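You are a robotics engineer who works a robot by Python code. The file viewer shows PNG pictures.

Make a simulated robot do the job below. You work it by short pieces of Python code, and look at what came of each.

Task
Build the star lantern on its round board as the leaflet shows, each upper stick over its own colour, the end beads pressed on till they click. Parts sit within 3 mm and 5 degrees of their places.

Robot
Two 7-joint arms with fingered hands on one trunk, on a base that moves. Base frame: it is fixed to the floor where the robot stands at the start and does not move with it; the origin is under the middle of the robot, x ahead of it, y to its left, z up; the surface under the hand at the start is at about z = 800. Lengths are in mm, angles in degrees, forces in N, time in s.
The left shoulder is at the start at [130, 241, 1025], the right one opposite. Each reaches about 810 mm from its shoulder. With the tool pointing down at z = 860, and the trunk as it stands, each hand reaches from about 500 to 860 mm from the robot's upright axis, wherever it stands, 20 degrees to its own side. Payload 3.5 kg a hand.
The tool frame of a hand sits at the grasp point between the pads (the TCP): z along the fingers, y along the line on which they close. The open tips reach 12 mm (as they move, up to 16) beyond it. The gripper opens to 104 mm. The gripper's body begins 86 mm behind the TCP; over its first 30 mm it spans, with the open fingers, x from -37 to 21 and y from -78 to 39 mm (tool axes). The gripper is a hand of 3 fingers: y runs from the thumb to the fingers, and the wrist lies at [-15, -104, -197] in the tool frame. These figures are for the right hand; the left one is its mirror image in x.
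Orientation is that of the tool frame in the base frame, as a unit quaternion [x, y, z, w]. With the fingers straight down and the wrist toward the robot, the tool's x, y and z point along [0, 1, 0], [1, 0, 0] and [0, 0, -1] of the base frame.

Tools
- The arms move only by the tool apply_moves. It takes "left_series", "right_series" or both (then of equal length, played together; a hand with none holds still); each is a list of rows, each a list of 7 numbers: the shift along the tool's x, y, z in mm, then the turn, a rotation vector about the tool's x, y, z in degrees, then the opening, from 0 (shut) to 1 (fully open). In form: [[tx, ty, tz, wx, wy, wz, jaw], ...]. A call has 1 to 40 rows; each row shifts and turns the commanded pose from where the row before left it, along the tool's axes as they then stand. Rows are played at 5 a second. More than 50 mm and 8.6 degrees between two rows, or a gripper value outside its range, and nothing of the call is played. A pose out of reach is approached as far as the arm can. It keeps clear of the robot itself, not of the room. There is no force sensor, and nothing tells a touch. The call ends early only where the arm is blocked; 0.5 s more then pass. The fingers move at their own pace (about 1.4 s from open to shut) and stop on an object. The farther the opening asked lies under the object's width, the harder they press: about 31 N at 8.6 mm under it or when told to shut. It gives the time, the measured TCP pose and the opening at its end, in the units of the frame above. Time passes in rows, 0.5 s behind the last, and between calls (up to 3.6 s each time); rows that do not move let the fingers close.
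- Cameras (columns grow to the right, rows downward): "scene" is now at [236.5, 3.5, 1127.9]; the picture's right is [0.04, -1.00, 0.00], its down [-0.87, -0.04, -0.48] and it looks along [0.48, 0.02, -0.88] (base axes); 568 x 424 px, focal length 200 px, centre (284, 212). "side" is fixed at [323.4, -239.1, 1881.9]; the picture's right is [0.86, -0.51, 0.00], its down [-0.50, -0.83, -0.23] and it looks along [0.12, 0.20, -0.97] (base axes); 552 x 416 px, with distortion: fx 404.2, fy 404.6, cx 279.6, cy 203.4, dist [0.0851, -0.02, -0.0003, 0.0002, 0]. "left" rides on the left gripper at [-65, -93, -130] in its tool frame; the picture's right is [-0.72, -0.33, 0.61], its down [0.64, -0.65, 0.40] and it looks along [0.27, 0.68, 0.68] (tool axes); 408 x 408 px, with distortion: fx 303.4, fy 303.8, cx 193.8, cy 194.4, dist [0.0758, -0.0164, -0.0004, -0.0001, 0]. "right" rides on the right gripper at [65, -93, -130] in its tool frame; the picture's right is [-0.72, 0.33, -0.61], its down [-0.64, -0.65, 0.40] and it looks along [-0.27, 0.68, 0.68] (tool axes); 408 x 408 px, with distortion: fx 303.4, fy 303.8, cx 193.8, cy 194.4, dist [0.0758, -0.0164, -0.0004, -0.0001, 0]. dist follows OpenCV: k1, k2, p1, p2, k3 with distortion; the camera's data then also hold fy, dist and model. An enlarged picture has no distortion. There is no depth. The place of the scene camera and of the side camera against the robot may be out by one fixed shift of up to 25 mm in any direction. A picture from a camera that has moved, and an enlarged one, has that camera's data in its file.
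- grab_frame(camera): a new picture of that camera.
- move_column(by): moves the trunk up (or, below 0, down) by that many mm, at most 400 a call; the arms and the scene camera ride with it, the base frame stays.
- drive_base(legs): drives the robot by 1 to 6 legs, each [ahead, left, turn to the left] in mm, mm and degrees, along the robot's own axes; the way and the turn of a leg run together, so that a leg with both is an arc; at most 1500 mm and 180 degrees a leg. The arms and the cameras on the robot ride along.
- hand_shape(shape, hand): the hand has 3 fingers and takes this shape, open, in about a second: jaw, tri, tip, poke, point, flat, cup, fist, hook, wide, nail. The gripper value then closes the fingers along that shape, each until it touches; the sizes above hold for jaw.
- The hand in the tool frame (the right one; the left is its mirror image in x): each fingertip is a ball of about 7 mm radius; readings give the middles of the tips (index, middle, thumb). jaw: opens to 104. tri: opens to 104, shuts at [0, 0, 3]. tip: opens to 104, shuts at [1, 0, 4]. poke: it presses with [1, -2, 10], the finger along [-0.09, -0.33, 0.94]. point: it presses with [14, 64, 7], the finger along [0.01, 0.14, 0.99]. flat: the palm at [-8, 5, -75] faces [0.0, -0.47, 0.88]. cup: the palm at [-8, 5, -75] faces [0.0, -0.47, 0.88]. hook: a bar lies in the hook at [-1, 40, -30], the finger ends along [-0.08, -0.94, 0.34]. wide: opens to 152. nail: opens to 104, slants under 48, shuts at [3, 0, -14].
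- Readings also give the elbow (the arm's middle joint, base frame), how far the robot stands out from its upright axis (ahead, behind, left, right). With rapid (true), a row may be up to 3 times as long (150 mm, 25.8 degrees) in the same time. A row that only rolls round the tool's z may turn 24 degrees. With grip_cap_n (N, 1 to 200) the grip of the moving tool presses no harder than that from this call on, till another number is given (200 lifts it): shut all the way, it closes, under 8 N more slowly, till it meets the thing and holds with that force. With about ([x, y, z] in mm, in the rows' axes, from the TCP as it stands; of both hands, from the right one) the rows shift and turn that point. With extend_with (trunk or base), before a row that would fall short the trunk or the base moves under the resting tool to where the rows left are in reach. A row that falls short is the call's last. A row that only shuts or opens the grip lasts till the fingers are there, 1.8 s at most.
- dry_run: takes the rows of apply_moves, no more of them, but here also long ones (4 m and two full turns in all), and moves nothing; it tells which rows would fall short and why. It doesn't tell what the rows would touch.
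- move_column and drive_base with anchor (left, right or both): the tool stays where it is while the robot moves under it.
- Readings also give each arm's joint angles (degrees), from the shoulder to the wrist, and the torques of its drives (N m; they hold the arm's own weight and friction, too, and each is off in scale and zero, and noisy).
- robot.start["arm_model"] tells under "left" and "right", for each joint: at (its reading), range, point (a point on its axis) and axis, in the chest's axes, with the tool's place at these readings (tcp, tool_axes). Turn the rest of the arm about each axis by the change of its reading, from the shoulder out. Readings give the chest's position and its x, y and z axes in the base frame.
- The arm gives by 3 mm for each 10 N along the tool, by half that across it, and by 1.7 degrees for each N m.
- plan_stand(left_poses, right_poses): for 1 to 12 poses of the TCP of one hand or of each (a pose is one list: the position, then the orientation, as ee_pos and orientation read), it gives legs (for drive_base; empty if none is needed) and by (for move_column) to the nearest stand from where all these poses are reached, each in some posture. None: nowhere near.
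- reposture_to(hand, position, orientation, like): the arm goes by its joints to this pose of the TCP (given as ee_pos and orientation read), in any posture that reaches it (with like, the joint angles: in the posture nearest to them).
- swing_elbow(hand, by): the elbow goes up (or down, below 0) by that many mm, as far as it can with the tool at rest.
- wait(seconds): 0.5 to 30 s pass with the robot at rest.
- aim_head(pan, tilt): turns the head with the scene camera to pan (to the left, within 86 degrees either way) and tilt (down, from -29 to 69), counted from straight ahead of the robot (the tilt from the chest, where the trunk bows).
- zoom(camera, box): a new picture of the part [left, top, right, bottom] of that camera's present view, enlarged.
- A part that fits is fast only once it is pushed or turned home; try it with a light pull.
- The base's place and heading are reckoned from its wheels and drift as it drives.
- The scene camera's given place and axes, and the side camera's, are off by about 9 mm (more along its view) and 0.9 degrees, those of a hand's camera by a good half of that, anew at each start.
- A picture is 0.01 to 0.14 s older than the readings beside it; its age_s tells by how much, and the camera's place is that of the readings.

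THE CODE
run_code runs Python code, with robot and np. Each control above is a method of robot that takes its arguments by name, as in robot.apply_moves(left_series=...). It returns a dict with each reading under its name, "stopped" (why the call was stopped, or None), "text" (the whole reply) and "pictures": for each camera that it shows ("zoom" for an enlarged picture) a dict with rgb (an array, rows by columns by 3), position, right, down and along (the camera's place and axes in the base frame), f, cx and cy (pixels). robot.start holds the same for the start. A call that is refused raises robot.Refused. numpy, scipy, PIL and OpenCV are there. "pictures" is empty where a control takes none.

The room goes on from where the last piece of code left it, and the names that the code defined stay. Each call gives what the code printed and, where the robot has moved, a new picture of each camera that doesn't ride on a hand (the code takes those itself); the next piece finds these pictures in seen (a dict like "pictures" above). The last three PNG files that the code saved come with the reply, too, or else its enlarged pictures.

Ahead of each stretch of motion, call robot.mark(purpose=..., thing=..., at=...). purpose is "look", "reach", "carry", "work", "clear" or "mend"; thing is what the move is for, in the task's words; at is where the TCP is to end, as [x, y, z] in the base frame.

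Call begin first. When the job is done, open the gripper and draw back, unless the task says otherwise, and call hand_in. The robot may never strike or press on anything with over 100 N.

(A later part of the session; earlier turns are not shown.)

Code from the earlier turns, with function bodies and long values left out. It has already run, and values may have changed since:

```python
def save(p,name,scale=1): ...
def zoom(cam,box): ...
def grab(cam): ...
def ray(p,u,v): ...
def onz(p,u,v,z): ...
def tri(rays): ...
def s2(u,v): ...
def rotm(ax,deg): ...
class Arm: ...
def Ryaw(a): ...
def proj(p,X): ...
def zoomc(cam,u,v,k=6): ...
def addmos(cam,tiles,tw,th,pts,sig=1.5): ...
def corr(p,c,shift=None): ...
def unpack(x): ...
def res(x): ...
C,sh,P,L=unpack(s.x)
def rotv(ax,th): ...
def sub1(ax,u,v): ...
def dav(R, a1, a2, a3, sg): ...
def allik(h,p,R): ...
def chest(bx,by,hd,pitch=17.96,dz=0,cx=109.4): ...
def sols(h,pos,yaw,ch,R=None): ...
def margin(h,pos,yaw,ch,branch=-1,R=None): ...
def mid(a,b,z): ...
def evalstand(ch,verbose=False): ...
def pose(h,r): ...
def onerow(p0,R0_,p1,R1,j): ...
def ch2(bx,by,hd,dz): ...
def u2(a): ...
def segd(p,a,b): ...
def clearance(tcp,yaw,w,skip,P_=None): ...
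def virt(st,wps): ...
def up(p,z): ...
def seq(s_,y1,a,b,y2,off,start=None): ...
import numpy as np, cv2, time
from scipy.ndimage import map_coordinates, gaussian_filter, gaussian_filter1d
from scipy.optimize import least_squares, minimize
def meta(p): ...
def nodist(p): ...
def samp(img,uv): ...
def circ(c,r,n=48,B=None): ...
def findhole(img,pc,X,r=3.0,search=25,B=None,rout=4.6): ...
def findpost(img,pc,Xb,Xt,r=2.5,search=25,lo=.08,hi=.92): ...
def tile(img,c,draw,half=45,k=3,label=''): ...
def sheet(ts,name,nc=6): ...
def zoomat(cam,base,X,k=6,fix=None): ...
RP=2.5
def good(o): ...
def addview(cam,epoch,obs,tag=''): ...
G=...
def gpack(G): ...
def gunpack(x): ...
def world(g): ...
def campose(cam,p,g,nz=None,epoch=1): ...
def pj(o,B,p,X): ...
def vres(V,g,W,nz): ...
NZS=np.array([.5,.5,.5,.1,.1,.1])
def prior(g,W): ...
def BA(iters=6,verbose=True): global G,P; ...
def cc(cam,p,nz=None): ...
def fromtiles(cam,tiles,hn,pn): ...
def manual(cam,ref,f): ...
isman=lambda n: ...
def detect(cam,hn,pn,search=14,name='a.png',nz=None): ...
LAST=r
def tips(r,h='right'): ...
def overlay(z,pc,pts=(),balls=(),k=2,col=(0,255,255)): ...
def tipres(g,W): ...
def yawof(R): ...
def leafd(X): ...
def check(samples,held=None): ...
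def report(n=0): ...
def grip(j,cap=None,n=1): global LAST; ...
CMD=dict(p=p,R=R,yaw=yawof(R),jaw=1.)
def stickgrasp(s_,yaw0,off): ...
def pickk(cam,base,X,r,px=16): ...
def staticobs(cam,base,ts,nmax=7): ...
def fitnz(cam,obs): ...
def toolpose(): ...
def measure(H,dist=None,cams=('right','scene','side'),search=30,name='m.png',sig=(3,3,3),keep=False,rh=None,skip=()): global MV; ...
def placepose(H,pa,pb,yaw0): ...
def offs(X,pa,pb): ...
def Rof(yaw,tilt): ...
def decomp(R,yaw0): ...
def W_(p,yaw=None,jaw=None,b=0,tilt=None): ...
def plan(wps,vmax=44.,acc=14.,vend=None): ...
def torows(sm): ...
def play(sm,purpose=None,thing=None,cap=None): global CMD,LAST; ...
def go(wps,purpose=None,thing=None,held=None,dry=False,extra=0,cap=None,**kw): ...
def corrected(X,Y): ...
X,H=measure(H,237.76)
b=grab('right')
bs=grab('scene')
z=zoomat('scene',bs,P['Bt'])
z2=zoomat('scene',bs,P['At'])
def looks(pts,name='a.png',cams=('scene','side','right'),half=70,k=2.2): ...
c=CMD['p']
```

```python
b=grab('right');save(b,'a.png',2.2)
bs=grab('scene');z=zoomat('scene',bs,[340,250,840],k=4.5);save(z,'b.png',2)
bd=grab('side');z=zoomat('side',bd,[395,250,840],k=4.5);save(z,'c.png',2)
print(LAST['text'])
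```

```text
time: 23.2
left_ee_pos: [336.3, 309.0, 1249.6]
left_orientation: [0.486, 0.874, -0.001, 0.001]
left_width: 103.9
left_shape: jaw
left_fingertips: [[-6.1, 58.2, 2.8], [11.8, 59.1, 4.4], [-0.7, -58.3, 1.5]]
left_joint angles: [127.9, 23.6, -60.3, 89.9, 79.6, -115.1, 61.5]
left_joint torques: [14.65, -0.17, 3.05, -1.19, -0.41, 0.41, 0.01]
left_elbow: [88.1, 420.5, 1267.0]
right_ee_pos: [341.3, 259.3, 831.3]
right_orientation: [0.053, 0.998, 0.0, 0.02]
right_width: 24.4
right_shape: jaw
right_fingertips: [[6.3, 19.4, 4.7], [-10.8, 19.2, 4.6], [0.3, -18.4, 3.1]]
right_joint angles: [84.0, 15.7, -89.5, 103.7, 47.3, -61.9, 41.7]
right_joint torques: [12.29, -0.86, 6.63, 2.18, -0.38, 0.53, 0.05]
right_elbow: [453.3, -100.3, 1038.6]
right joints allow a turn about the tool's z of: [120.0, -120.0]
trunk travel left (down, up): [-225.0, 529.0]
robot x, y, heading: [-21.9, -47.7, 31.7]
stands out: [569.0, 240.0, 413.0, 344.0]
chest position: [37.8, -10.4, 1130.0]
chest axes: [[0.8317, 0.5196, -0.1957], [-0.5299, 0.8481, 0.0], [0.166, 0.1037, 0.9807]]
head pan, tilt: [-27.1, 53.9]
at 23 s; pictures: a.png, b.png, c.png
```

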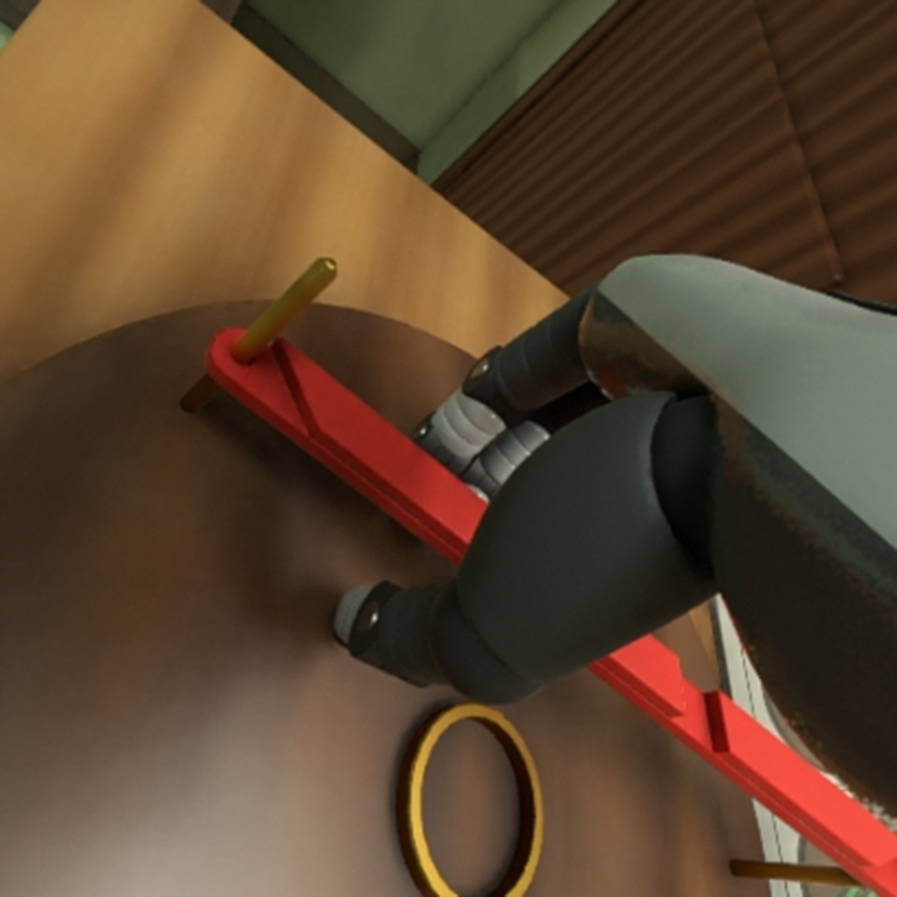

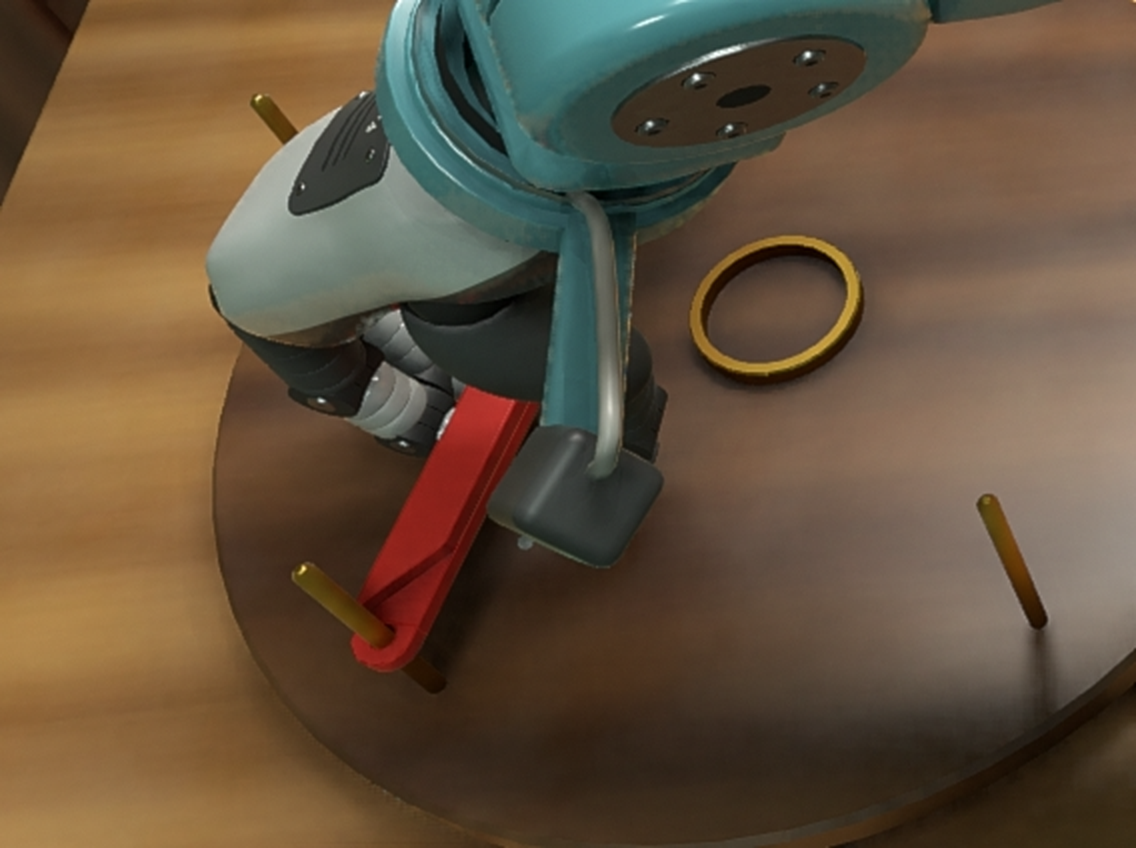

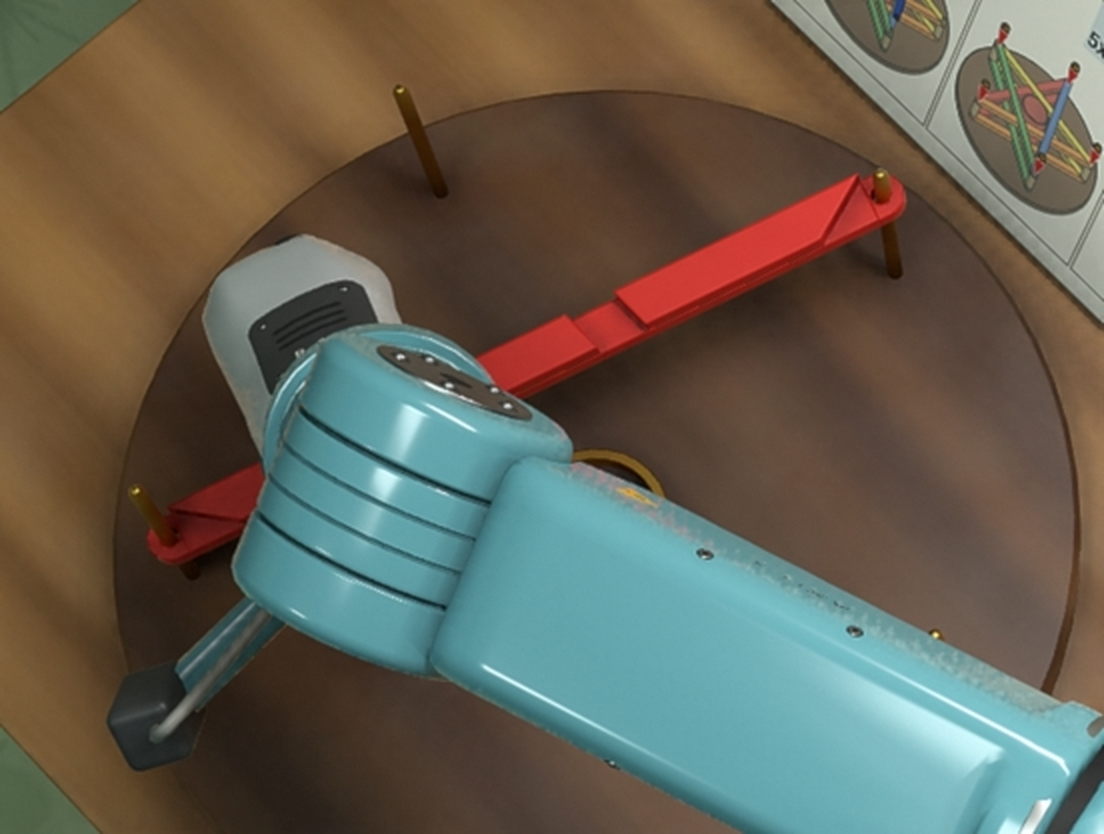

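```python
def boardobs(cam,base,rng,search=14,ts=None):
    out=[]
    for n,(lo,hi) in rng.items():
        m=P[n+'b']+(P[n+'t']-P[n+'b'])*(hi+lo)/2
        z=zoomat(cam,base,m,k=pickk(cam,base,m,2.5,12))
        if z is None: continue
        d=findpost(z['rgb'],cc(cam,z),P[n+'b'],P[n+'t'],RP,search,lo=lo,hi=hi)
        if d is None: continue
        o=('post',n,meta(z),d)
        if good(o): out.append(o)
        if ts is not None:
            l=np.linspace(0,1,14)[:,None];ln=d['p0']*(1-l)+d['p1']*l;w=(d['w'][0]*(1-l)+d['w'][1]*l)*d['n']
            hf=int(max(35,np.linalg.norm(d['p1']-d['p0'])*.7));col=(0,255,255) if good(o) else (255,0,255)
            ts.append(tile(z['rgb'],ln.mean(0),[(ln+w,col),(ln-w,col)],half=hf,k=105/hf,label='%s %s s%.2f q%.2f d%.1f,%.1f'%(cam,n,d['s'],d['sc'],*d['d'])))
    return out
def findring(img,pc,O,search=14):
    im=gaussian_filter(img.astype(float),(.8,.8,0));c0=proj(pc,O)[0];N=72
    Ei=proj(pc,circ(O,RING[0],N))-c0;Eo=proj(pc,circ(O,RING[1],N))-c0;Em=(Ei+Eo)/2;D=(Eo-Ei)/2
    f=lambda a:np.log(a[...,0]+a[...,1]+20)-np.log(2*a[...,2]+60)*.5
    H,W=img.shape[:2]
    def sc(c,s=1.):
        c=np.asarray(c)[...,None,:];e=0
        for E,sg in ((Ei,-1),(Eo,1)):
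            n=D/np.linalg.norm(D,axis=1)[:,None]*1.0*sg
            e=e+np.clip(f(samp(im,c+E*s-n))-f(samp(im,c+E*s+n)),-.1,.35).mean(-1)
        return e/2
    g=np.arange(-search,search+.1,1.);Gd=np.stack(np.meshgrid(g,g),-1).reshape(-1,2);c=c0+Gd[np.argmax(sc(c0+Gd))]
    x0=np.r_[c,1.];o=minimize(lambda x:-sc(x[:2],x[2]),x0,method='Nelder-Mead',options=dict(initial_simplex=[x0,x0+[.6,0,0],x0+[0,.6,0],x0+[0,0,.01]],xatol=.005))
    return dict(uv=o.x[:2],s=o.x[2],sc=-o.fun,Ei=Ei*o.x[2],Eo=Eo*o.x[2],d=o.x[:2]-c0,sig=.7)
def fitboard(VV,apply=True):
    b0=G['board'].copy()
    def f(x):
        g=dict(G);g['board']=b0+[x[0],x[1],0,x[2],0,0];W=world(g);r=list(x[:3]/[5,5,2])
        for j,V in enumerate(VV):
            n=x[3+6*j:9+6*j];r+=list(vres(V,G,W,n))+list(n/NZS)
        return np.array(r)
    s=least_squares(f,np.zeros(3+6*len(VV)),loss='soft_l1',f_scale=2.)
    with np.printoptions(precision=2): print('board shift',s.x[:3],'sd',np.sqrt(np.diag(np.linalg.inv(s.jac.T@s.jac)))[:3],'max',np.abs(f(s.x)).max().round(1),[s.x[3+6*j:9+6*j] for j in range(len(VV))])
    if apply:
        global P
        G['board']=b0+[s.x[0],s.x[1],0,s.x[2],0,0];P=world(G)
    return s.x
ts=[];full=(.08,.92)
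VV=[dict(cam='side',epoch=1,obs=boardobs('side',bd,dict(A=(.08,.5),B=(.5,.92),D=full,E=full),ts=ts)),
    dict(cam='scene',epoch=1,obs=boardobs('scene',bs,dict(B=(.5,.92),E=full,C=full),ts=ts)+[o for o in staticobs('scene',bs,[]) if o[0]=='hole']),
    dict(cam='right',epoch=1,obs=boardobs('right',b,dict(A=(.08,.5),B=(.5,.92)),40,ts=ts))]
x=fitboard(VV,False)
sheet(ts,'a.png',5)
z=zoomat('scene',bs,P['O']);pc=cc('scene',z)
save(overlay(z,pc,[circ(P['O'],r_,60) for r_ in (19.5,23)],k=2),'b.png')
```

```text
board shift [-0.17  2.28 -0.5 ] sd [0.13 0.24 0.05] max 1.9 [array([-0.,  0., -0., -0.,  0.,  0.]), array([ 0.07, -0.17,  0.  , -0.  ,  0.02, -0.02]), array([ 0.1 , -0.27, -0.  , -0.08, -0.02, -0.03])]
at 23 s; pictures: a.png, b.png
```

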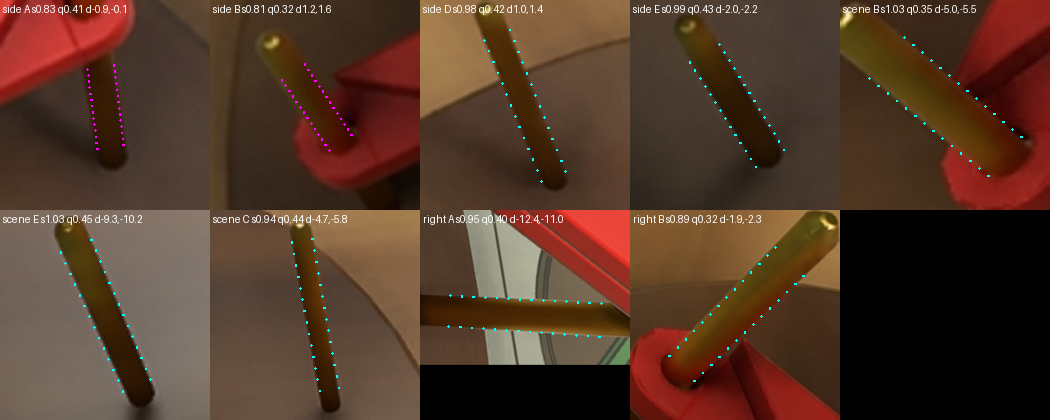

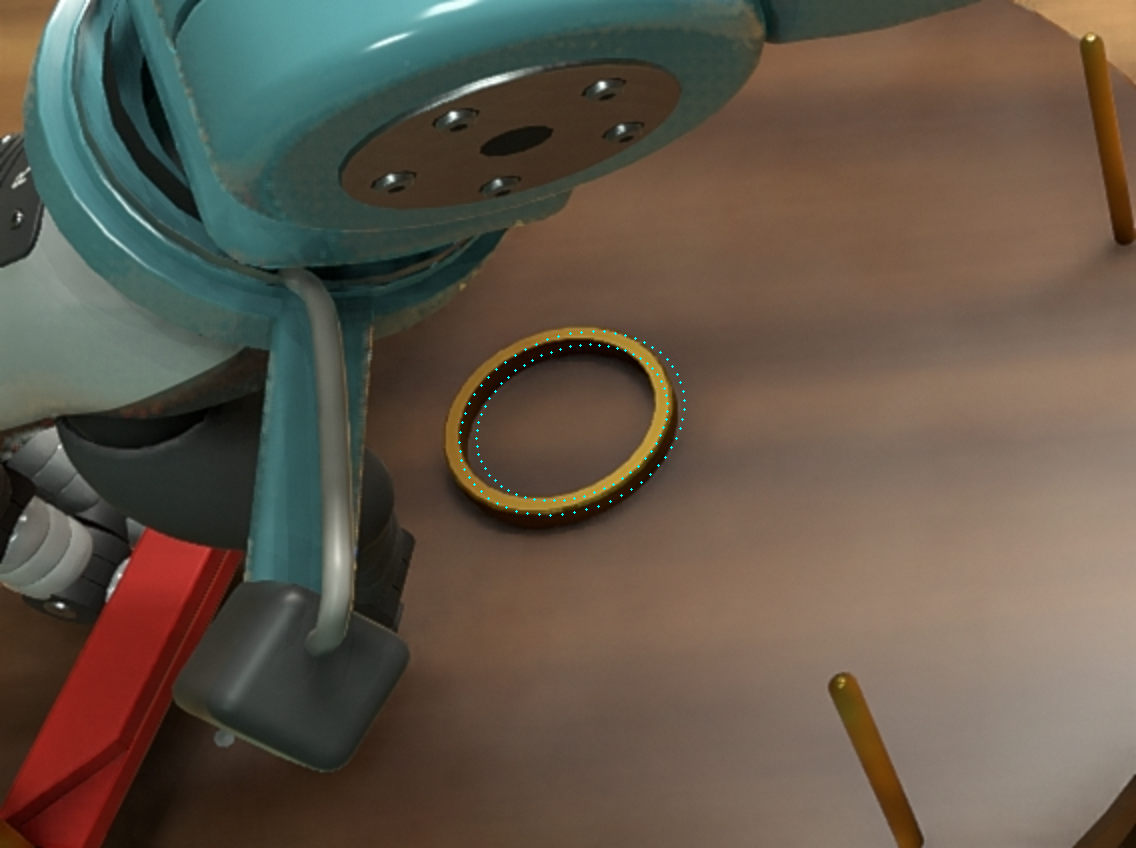

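```python
B0=G['board'].copy()
x=fitboard(VV,True)
RING=(19.7,23.0)
dAB=(P['Bb']-P['Ab'])/237.76
pp=P['Ab']+dAB*44
c=CMD['p']
r=go([W_(up(c,902),jaw=.23,b=35,tilt=[0,0]),W_(up(c+(pp-c)*.5,902),jaw=.0,b=10),W_(up(pp,902),jaw=0,b=15),W_(up(pp,886),jaw=0)],'mend','red stick',cap=10,vmax=36)
b=grab('right');save(b,'a.png',2)
```

```text
board shift [-0.17  2.28 -0.5 ] sd [0.13 0.24 0.05] max 1.9 [array([-0.,  0., -0., -0.,  0.,  0.]), array([ 0.07, -0.17,  0.  , -0.  ,  0.02, -0.02]), array([ 0.1 , -0.27, -0.  , -0.08, -0.02, -0.03])]
rows 8 t 25.2 stopped None | cmd [470.32 248.14 886.  ] 83.75 meas-cmd [0.48 0.56 2.3 ] [ 0.22 -0.24  0.29] w 0.0 
  tips [[6.1, 3.6, 5.2], [-11.4, 3.8, 3.5], [0.5, -6.8, 3.3]] q [89.5, 23.9, -81.0, 88.6, 70.7, -57.3, 13.6] chest [38.0, -10.9, 1130.0]
at 25 s; pictures: scene, side, a.png
```

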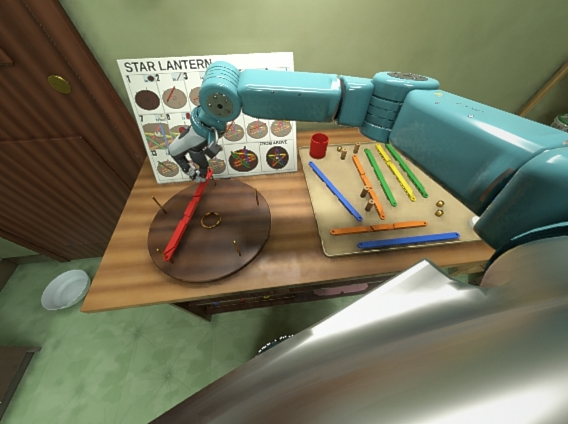

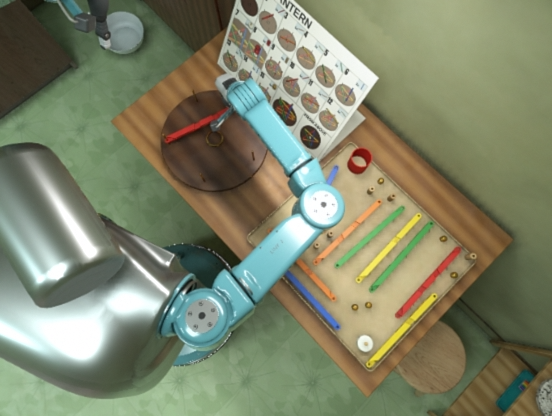

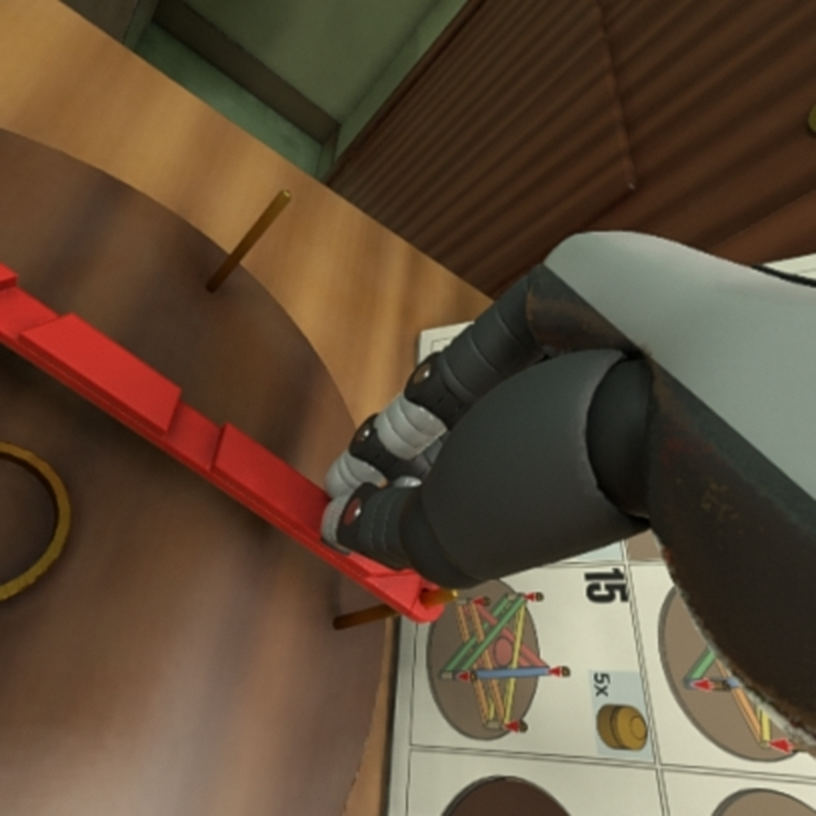

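```python
r=go([W_(up(pp,866))],'mend','red stick',acc=4,vmax=5)
b=grab('right');save(b,'a.png',2)
```

```text
rows 6 t 26.6 stopped None | cmd [470.32 248.14 866.  ] 83.75 meas-cmd [ 1.68  2.96 14.2 ] [ 0.78 -0.39  0.29] w 0.0 
  tips [[6.4, 2.5, 3.8], [-10.7, 1.5, 2.2], [-1.0, -4.8, 2.0]] q [88.3, 23.7, -81.2, 88.1, 69.5, -56.1, 13.4] chest [36.5, -12.7, 1131.0]
at 27 s; pictures: scene, side, a.png
```

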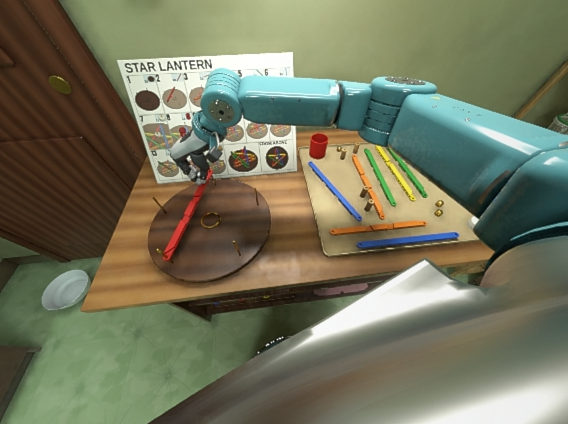

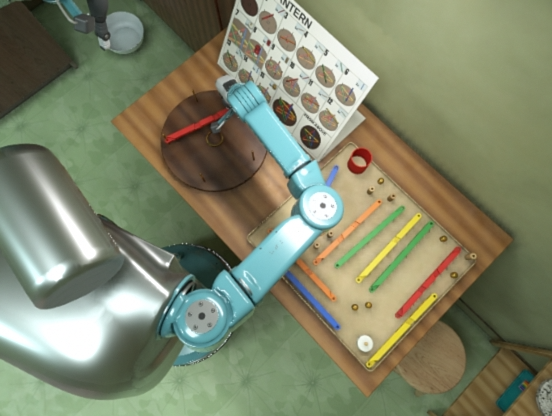

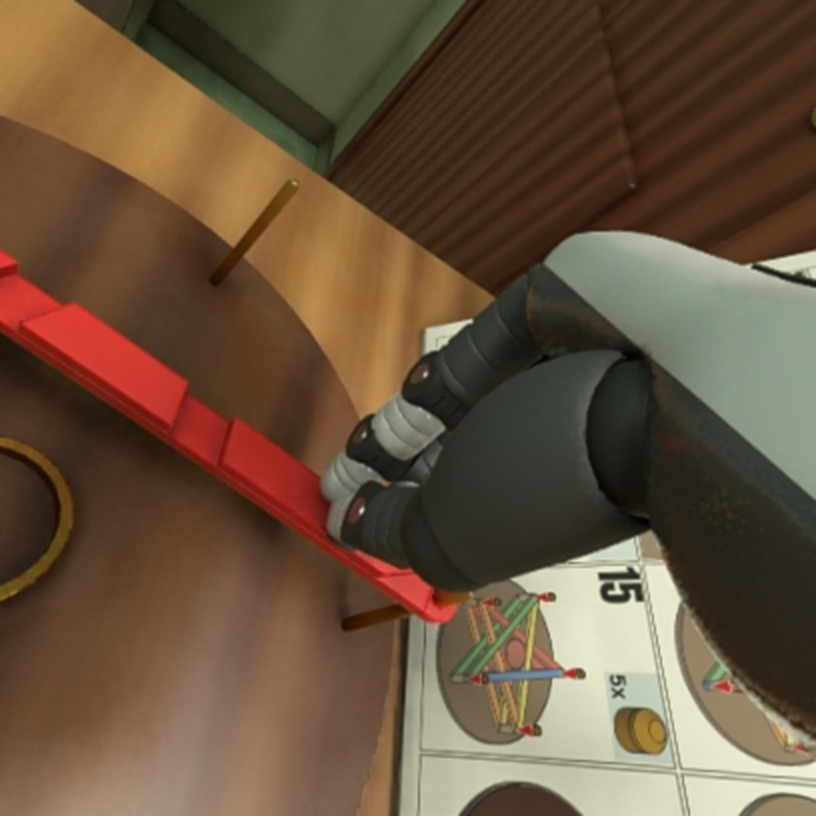

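```python
r=go([W_(up(pp,889))],'mend','red stick',acc=8)
looks([P['Bb']+[0,0,26],P['Ab']+[0,0,52]],half=55,k=4.5)
```

```text
rows 4 t 27.9 stopped None | cmd [470.32 248.14 889.  ] 83.75 meas-cmd [-1.82  1.36  1.8 ] [ 0.33 -0.25  0.29] w 0.0 
  tips [[6.0, 3.1, 3.9], [-9.4, 1.3, 2.8], [-0.7, -5.1, 2.2]] q [90.3, 23.9, -81.7, 88.6, 71.3, -57.1, 13.9] chest [38.4, -10.7, 1130.3]
at 28 s; pictures: scene, side, a.png
```

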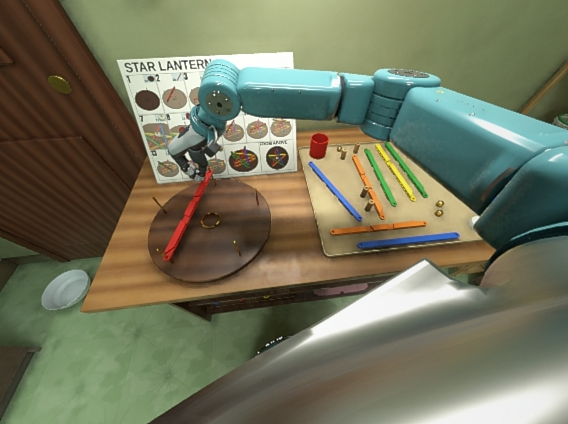

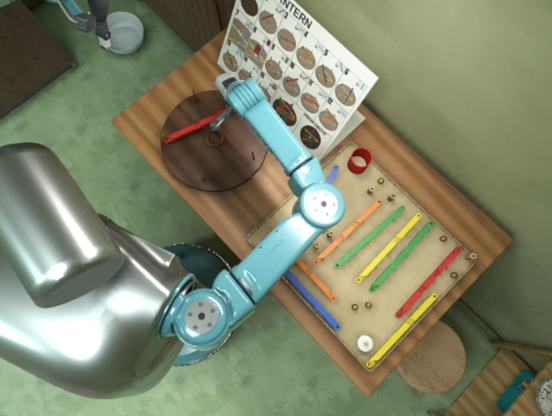

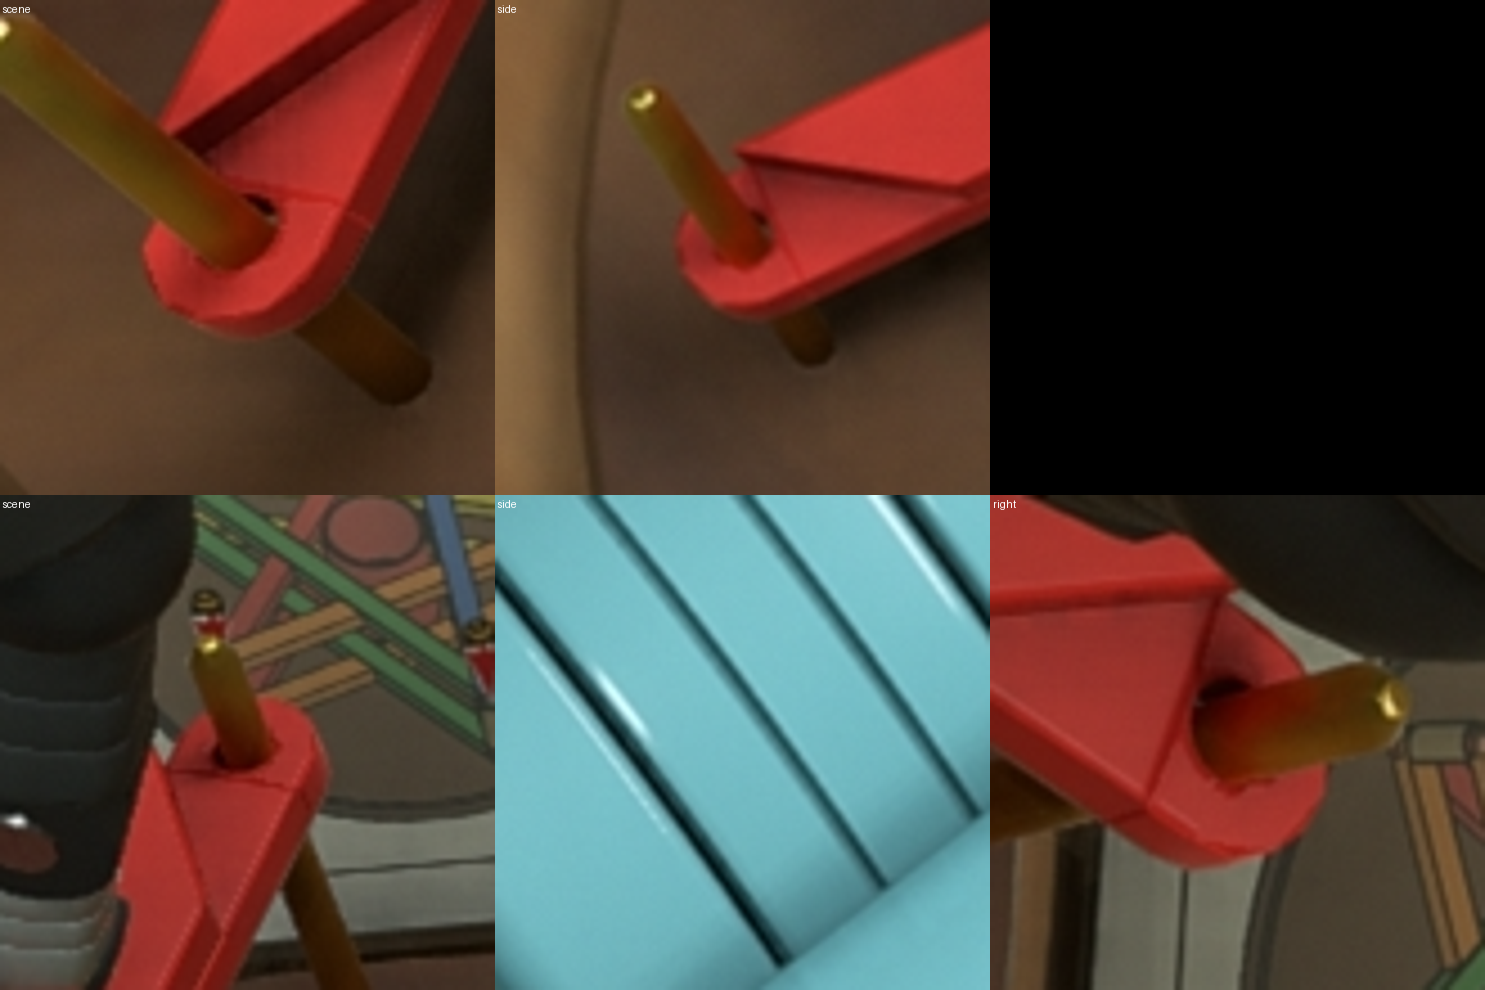

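```python
b=grab('right');bs=grab('scene');bd=grab('side');ts=[]
VV=[dict(cam='side',epoch=1,obs=boardobs('side',bd,dict(B=(.5,.92),D=full,E=full,C=full),ts=ts)),
    dict(cam='scene',epoch=1,obs=boardobs('scene',bs,dict(B=(.5,.92),E=full,C=full,D=full,A=(.08,.5)),ts=ts)+[o for o in staticobs('scene',bs,[]) if o[0]=='hole']),
    dict(cam='right',epoch=1,obs=boardobs('right',b,dict(A=(.08,.5),D=full),30,ts=ts))]
x=fitboard(VV,True);nzs=x[9:15];nzr=x[15:21]
def stickedges(Xs,Xe,roll=0,z0=0,w=7.):
    # Xs,Xe: hole centres at the stick's mid height (start, end); centre of the star is on the left
    a=(Xe-Xs)/np.linalg.norm(Xe-Xs);l=np.cross([0,0,1.],a);l/=np.linalg.norm(l);u=np.cross(a,l);Rr=rotm(a,roll);l=Rr@l;u=Rr@u
    t=np.linspace(0,237.76,60)[:,None];B=np.c_[a,l,u]
    return [Xs+t*a+sl*w*l+su*5*u for sl,su in ((1,1),(-1,1),(1,-1),(-1,-1))]+[circ(Xs,7,24,B),circ(Xe,7,24,B),circ(Xs,3,16,B),circ(Xe,3,16,B)]
E=stickedges(P['Ab']+[0,0,53],P['Bb']+[0,0,25],0)
z=zoomat('right',b,(P['Ab']*.7+P['Bb']*.3)+[0,0,45],k=1.6);save(overlay(z,cc('right',z,nzr),E,k=3),'a.png')
z=zoomat('scene',bs,(P['Ab']*.35+P['Bb']*.65)+[0,0,35],k=4);save(overlay(z,cc('scene',z,nzs),E,k=2.5),'b.png')
```

```text
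board shift [-0.02 -0.1   0.02] sd [0.12 0.21 0.05] max 2.0 [array([ 0.,  0., -0., -0., -0., -0.]), array([ 0.03, -0.12,  0.05, -0.01,  0.02, -0.01]), array([ 0.15, -0.46, -0.  , -0.02,  0.05, -0.  ])]
at 28 s; pictures: a.png, b.png
```

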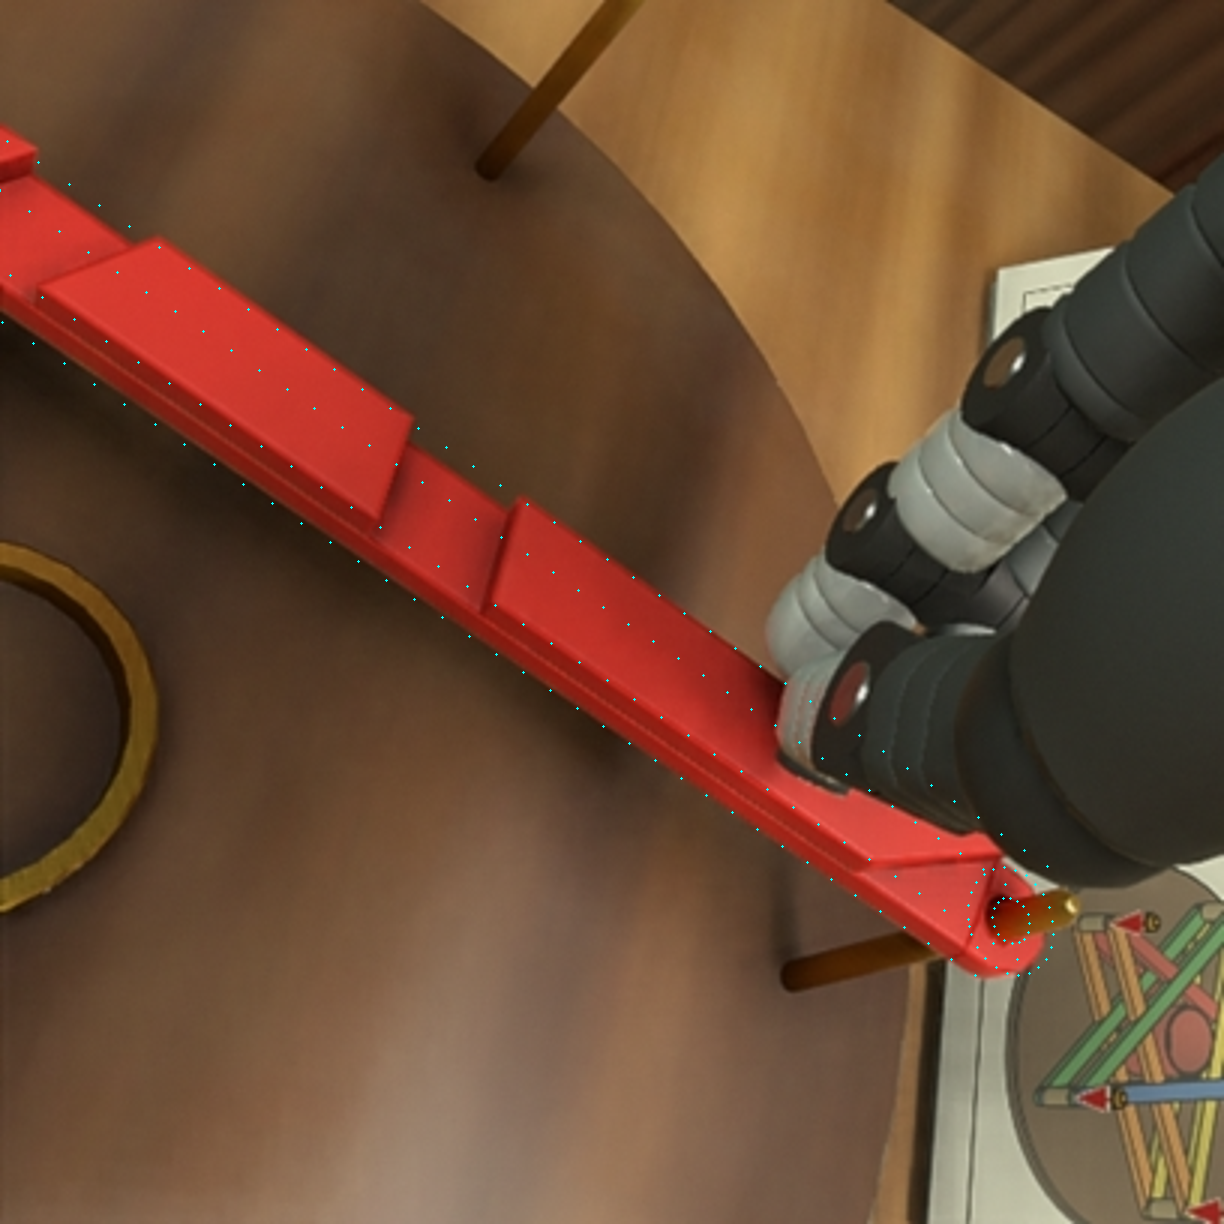

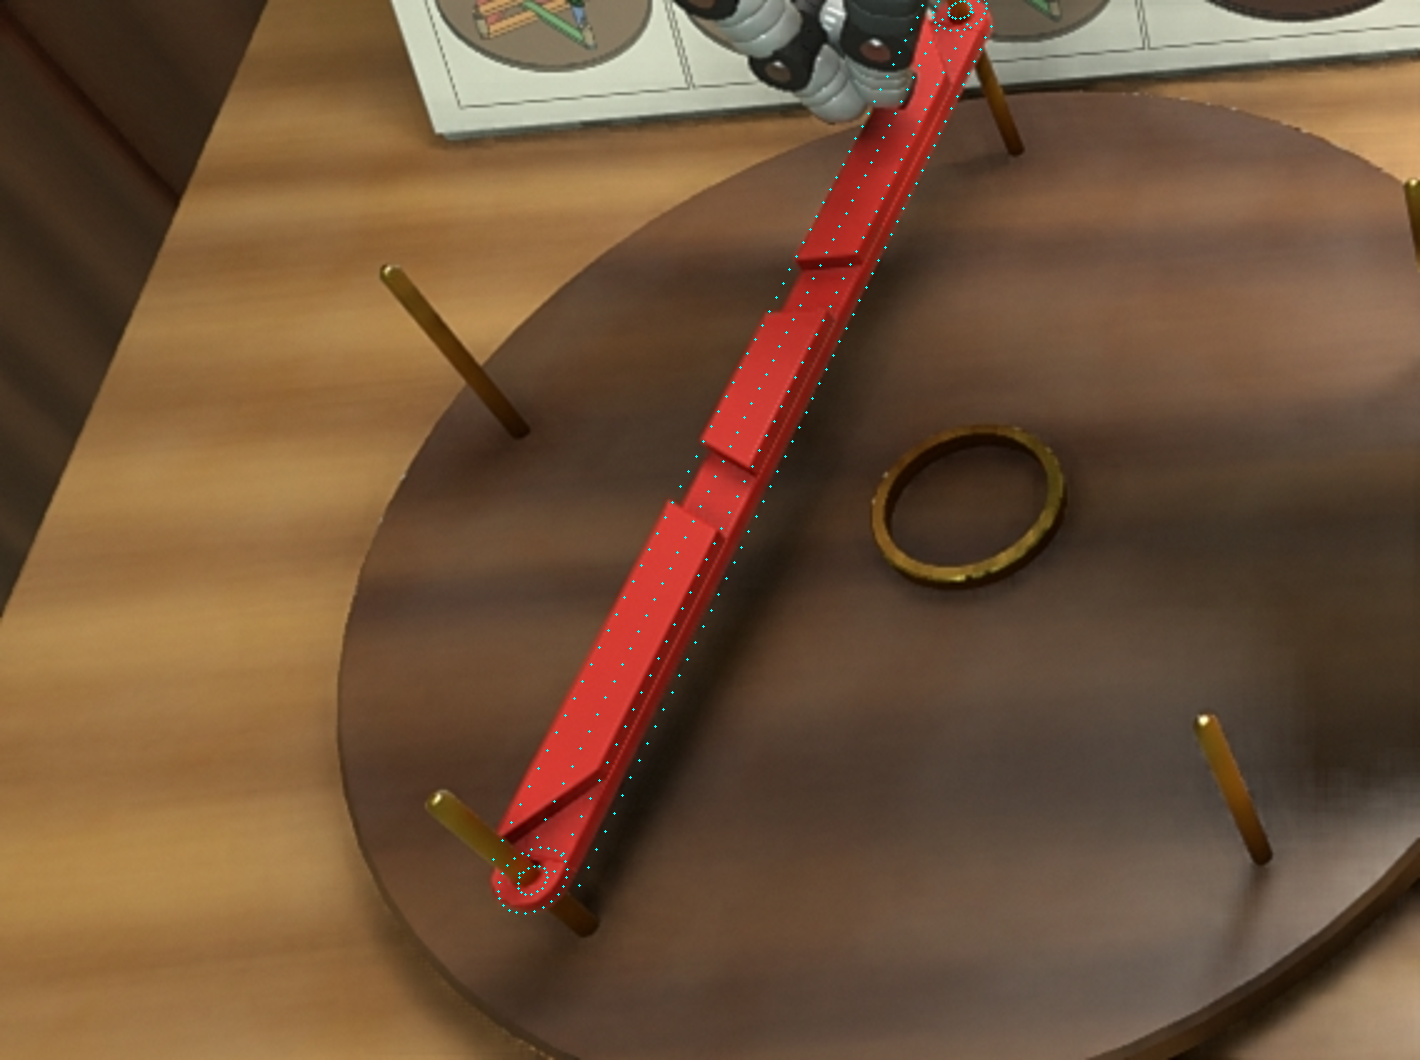

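```python
dAB=(P['Bb']-P['Ab'])/237.76
pp=P['Ab']+dAB*44-[0,1.2,0]
r=go([W_(up(pp,886),jaw=.27),W_(up(pp,866.5),jaw=.27)],'mend','red stick',acc=3,vmax=7)
grip(0,cap=31)
b=grab('right');z=zoomat('right',b,P['Ab']+dAB*35+[0,0,48],k=2);save(z,'a.png',2.5)
print(LAST['right_joint torques'])
```

```text
rows 6 t 29.5 stopped None | cmd [470.29 246.87 866.5 ] 83.75 meas-cmd [-0.69  1.63  1.7 ] [ 0.33 -0.25  0.29] w 26.4 
  tips [[5.8, 20.4, 4.2], [-10.3, 21.3, 3.8], [-0.2, -21.8, 3.6]] q [87.8, 24.0, -82.5, 88.1, 69.3, -55.1, 13.6] chest [38.3, -10.7, 1130.3]
rows 1 t 30.9 stopped None | cmd [470.29 246.87 866.5 ] 83.75 meas-cmd [-0.19  1.53  1.2 ] [ 0.33 -0.25  0.18] w 8.8 
  tips [[7.9, 10.8, 3.8], [-11.6, 13.0, 3.1], [-0.3, -11.1, 1.9]] q [87.8, 23.9, -82.5, 88.0, 69.2, -55.0, 13.7] chest [38.4, -10.7, 1130.3]
[14.01, -1.02, 7.03, 2.19, -0.05, 0.82, 0.07]
at 31 s; pictures: scene, side, a.png
```

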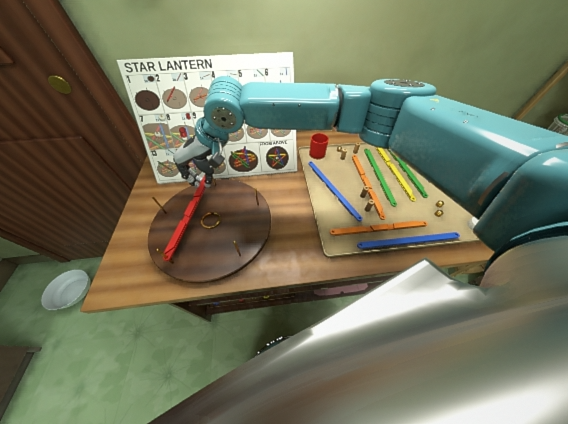

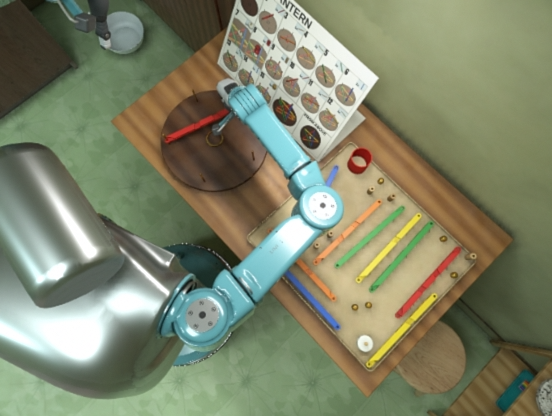

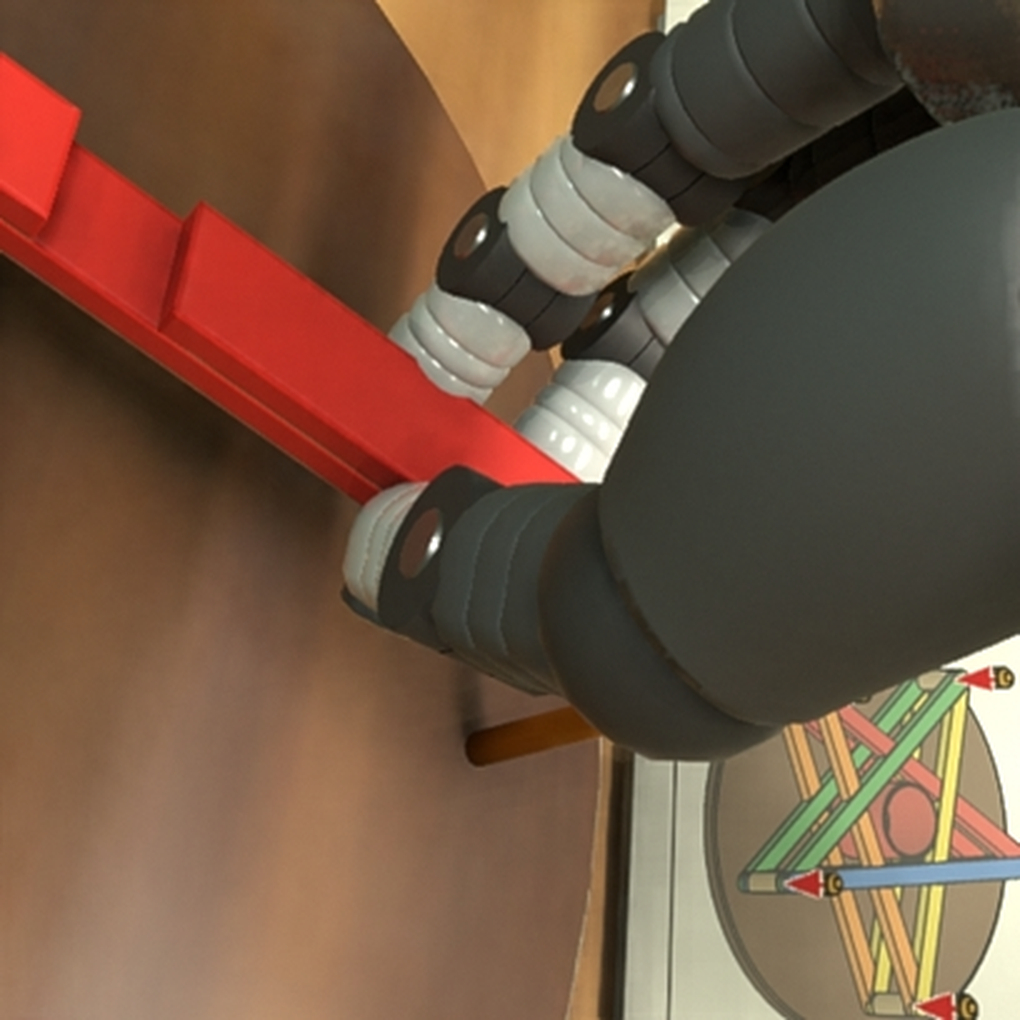

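```python
def rollpose(base,ang,dz):
    ax=-dAB;Rr=rotm(ax,ang);piv=base+[0,0,-6]
    return W_(piv+Rr@np.array([0,0,6.])+[0,0,dz],tilt=(ax*ang)[:2])
base=CMD['p'].copy()
r=go([rollpose(base,-8,-2),rollpose(base,-8,-6)],'mend','red stick',acc=10,vmax=14,vend=4)
b=grab('right');z=zoomat('right',b,P['Ab']+dAB*35+[0,0,48],k=2);save(z,'a.png',2.5)
print(LAST['right_joint torques'])
```

```text
rows 6 t 32.3 stopped None | cmd [470.38 247.7  860.44] 83.75 meas-cmd [-0.38  1.1   5.76] [ 0.41 -0.16 -0.06] w 8.2 
  tips [[7.9, 10.8, 3.8], [-9.3, 11.4, 3.3], [1.4, -11.1, 3.9]] q [90.4, 18.4, -83.4, 80.2, 74.0, -62.3, 10.8] chest [38.5, -10.9, 1129.6]
[10.39, -1.97, 3.92, 1.32, -0.04, 0.57, -0.07]
at 32 s; pictures: scene, side, a.png
```

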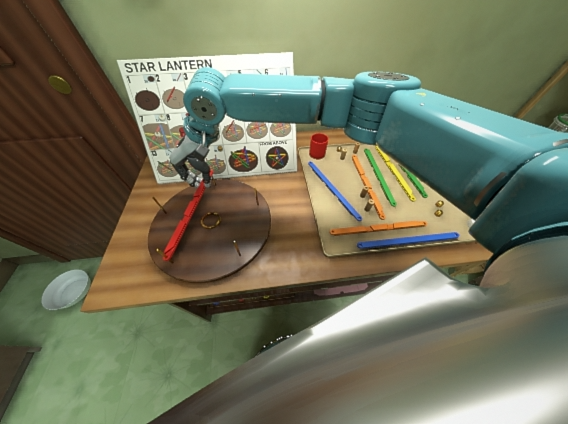

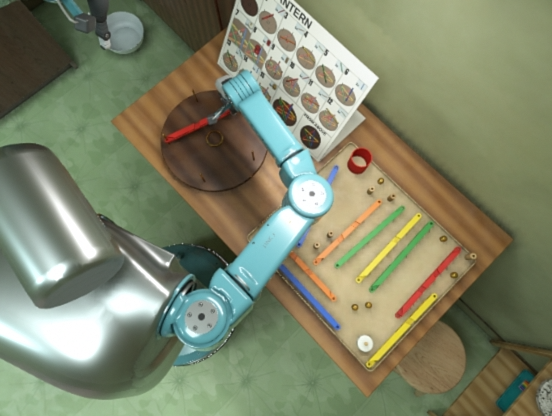

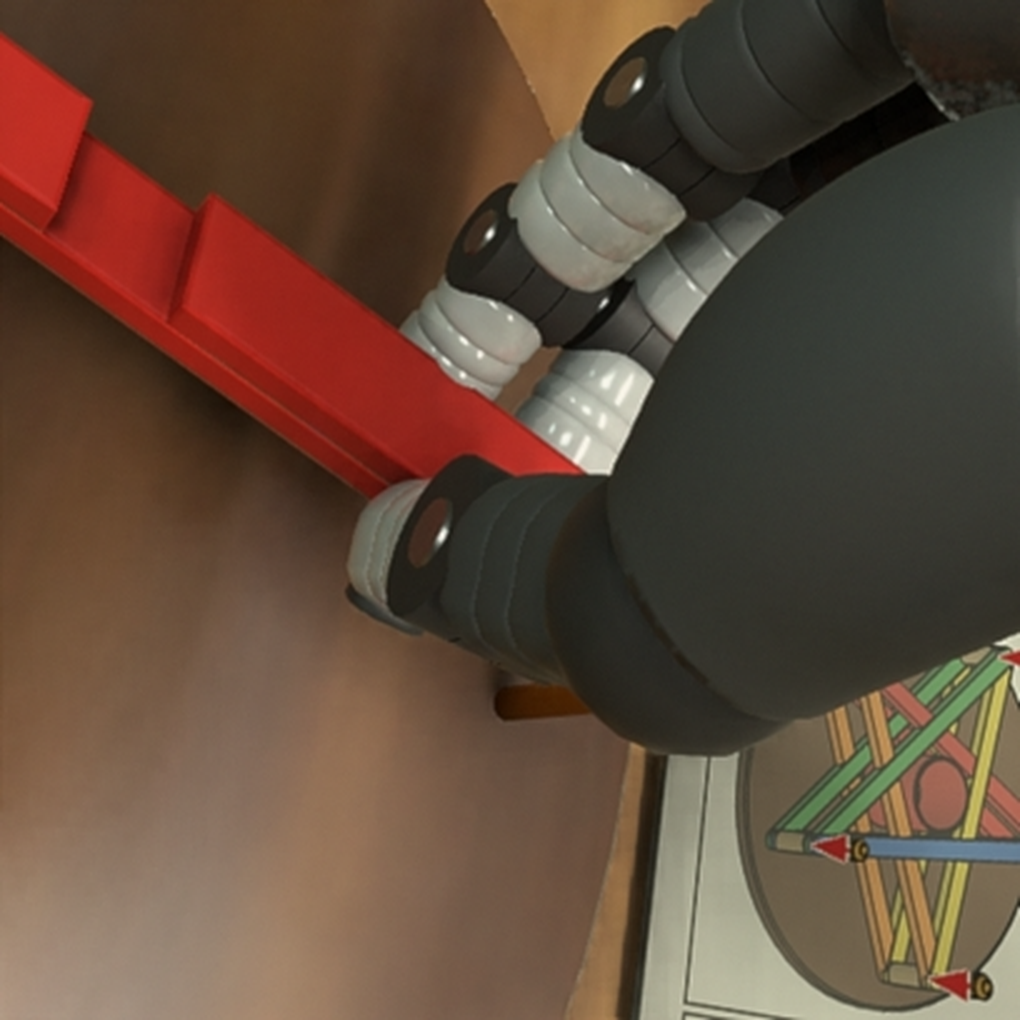

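```python
def towp(w): return np.r_[w['p'],CMD['yaw'],CMD['jaw'],w['tilt']]
sm=np.array([towp(rollpose(base,a,z)) for a,z in ((-12,-7),(-13,-8),(-8,-9),(-5,-10),(-9,-11),(-13,-11.5),(-9,-12))])
r=play(sm,'mend','red stick')
print(LAST['right_joint torques'])
looks([P['Bb']+[0,0,26],P['Ab']+[0,0,45]],half=65,k=3.5)
```

```text
rows 7 t 34.1 stopped None | cmd [470.39 247.81 854.43] 83.75 meas-cmd [1.61 0.19 2.47] [ 0.15  0.01 -0.19] w 8.3 
  tips [[7.9, 10.8, 3.8], [-9.3, 11.4, 3.3], [1.4, -11.1, 3.9]] q [89.6, 17.4, -83.5, 78.6, 73.9, -63.0, 10.1] chest [38.3, -11.7, 1130.5]
[12.94, -1.81, 5.9, 2.91, 0.56, 0.56, -0.01]
at 34 s; pictures: scene, side, a.png
```

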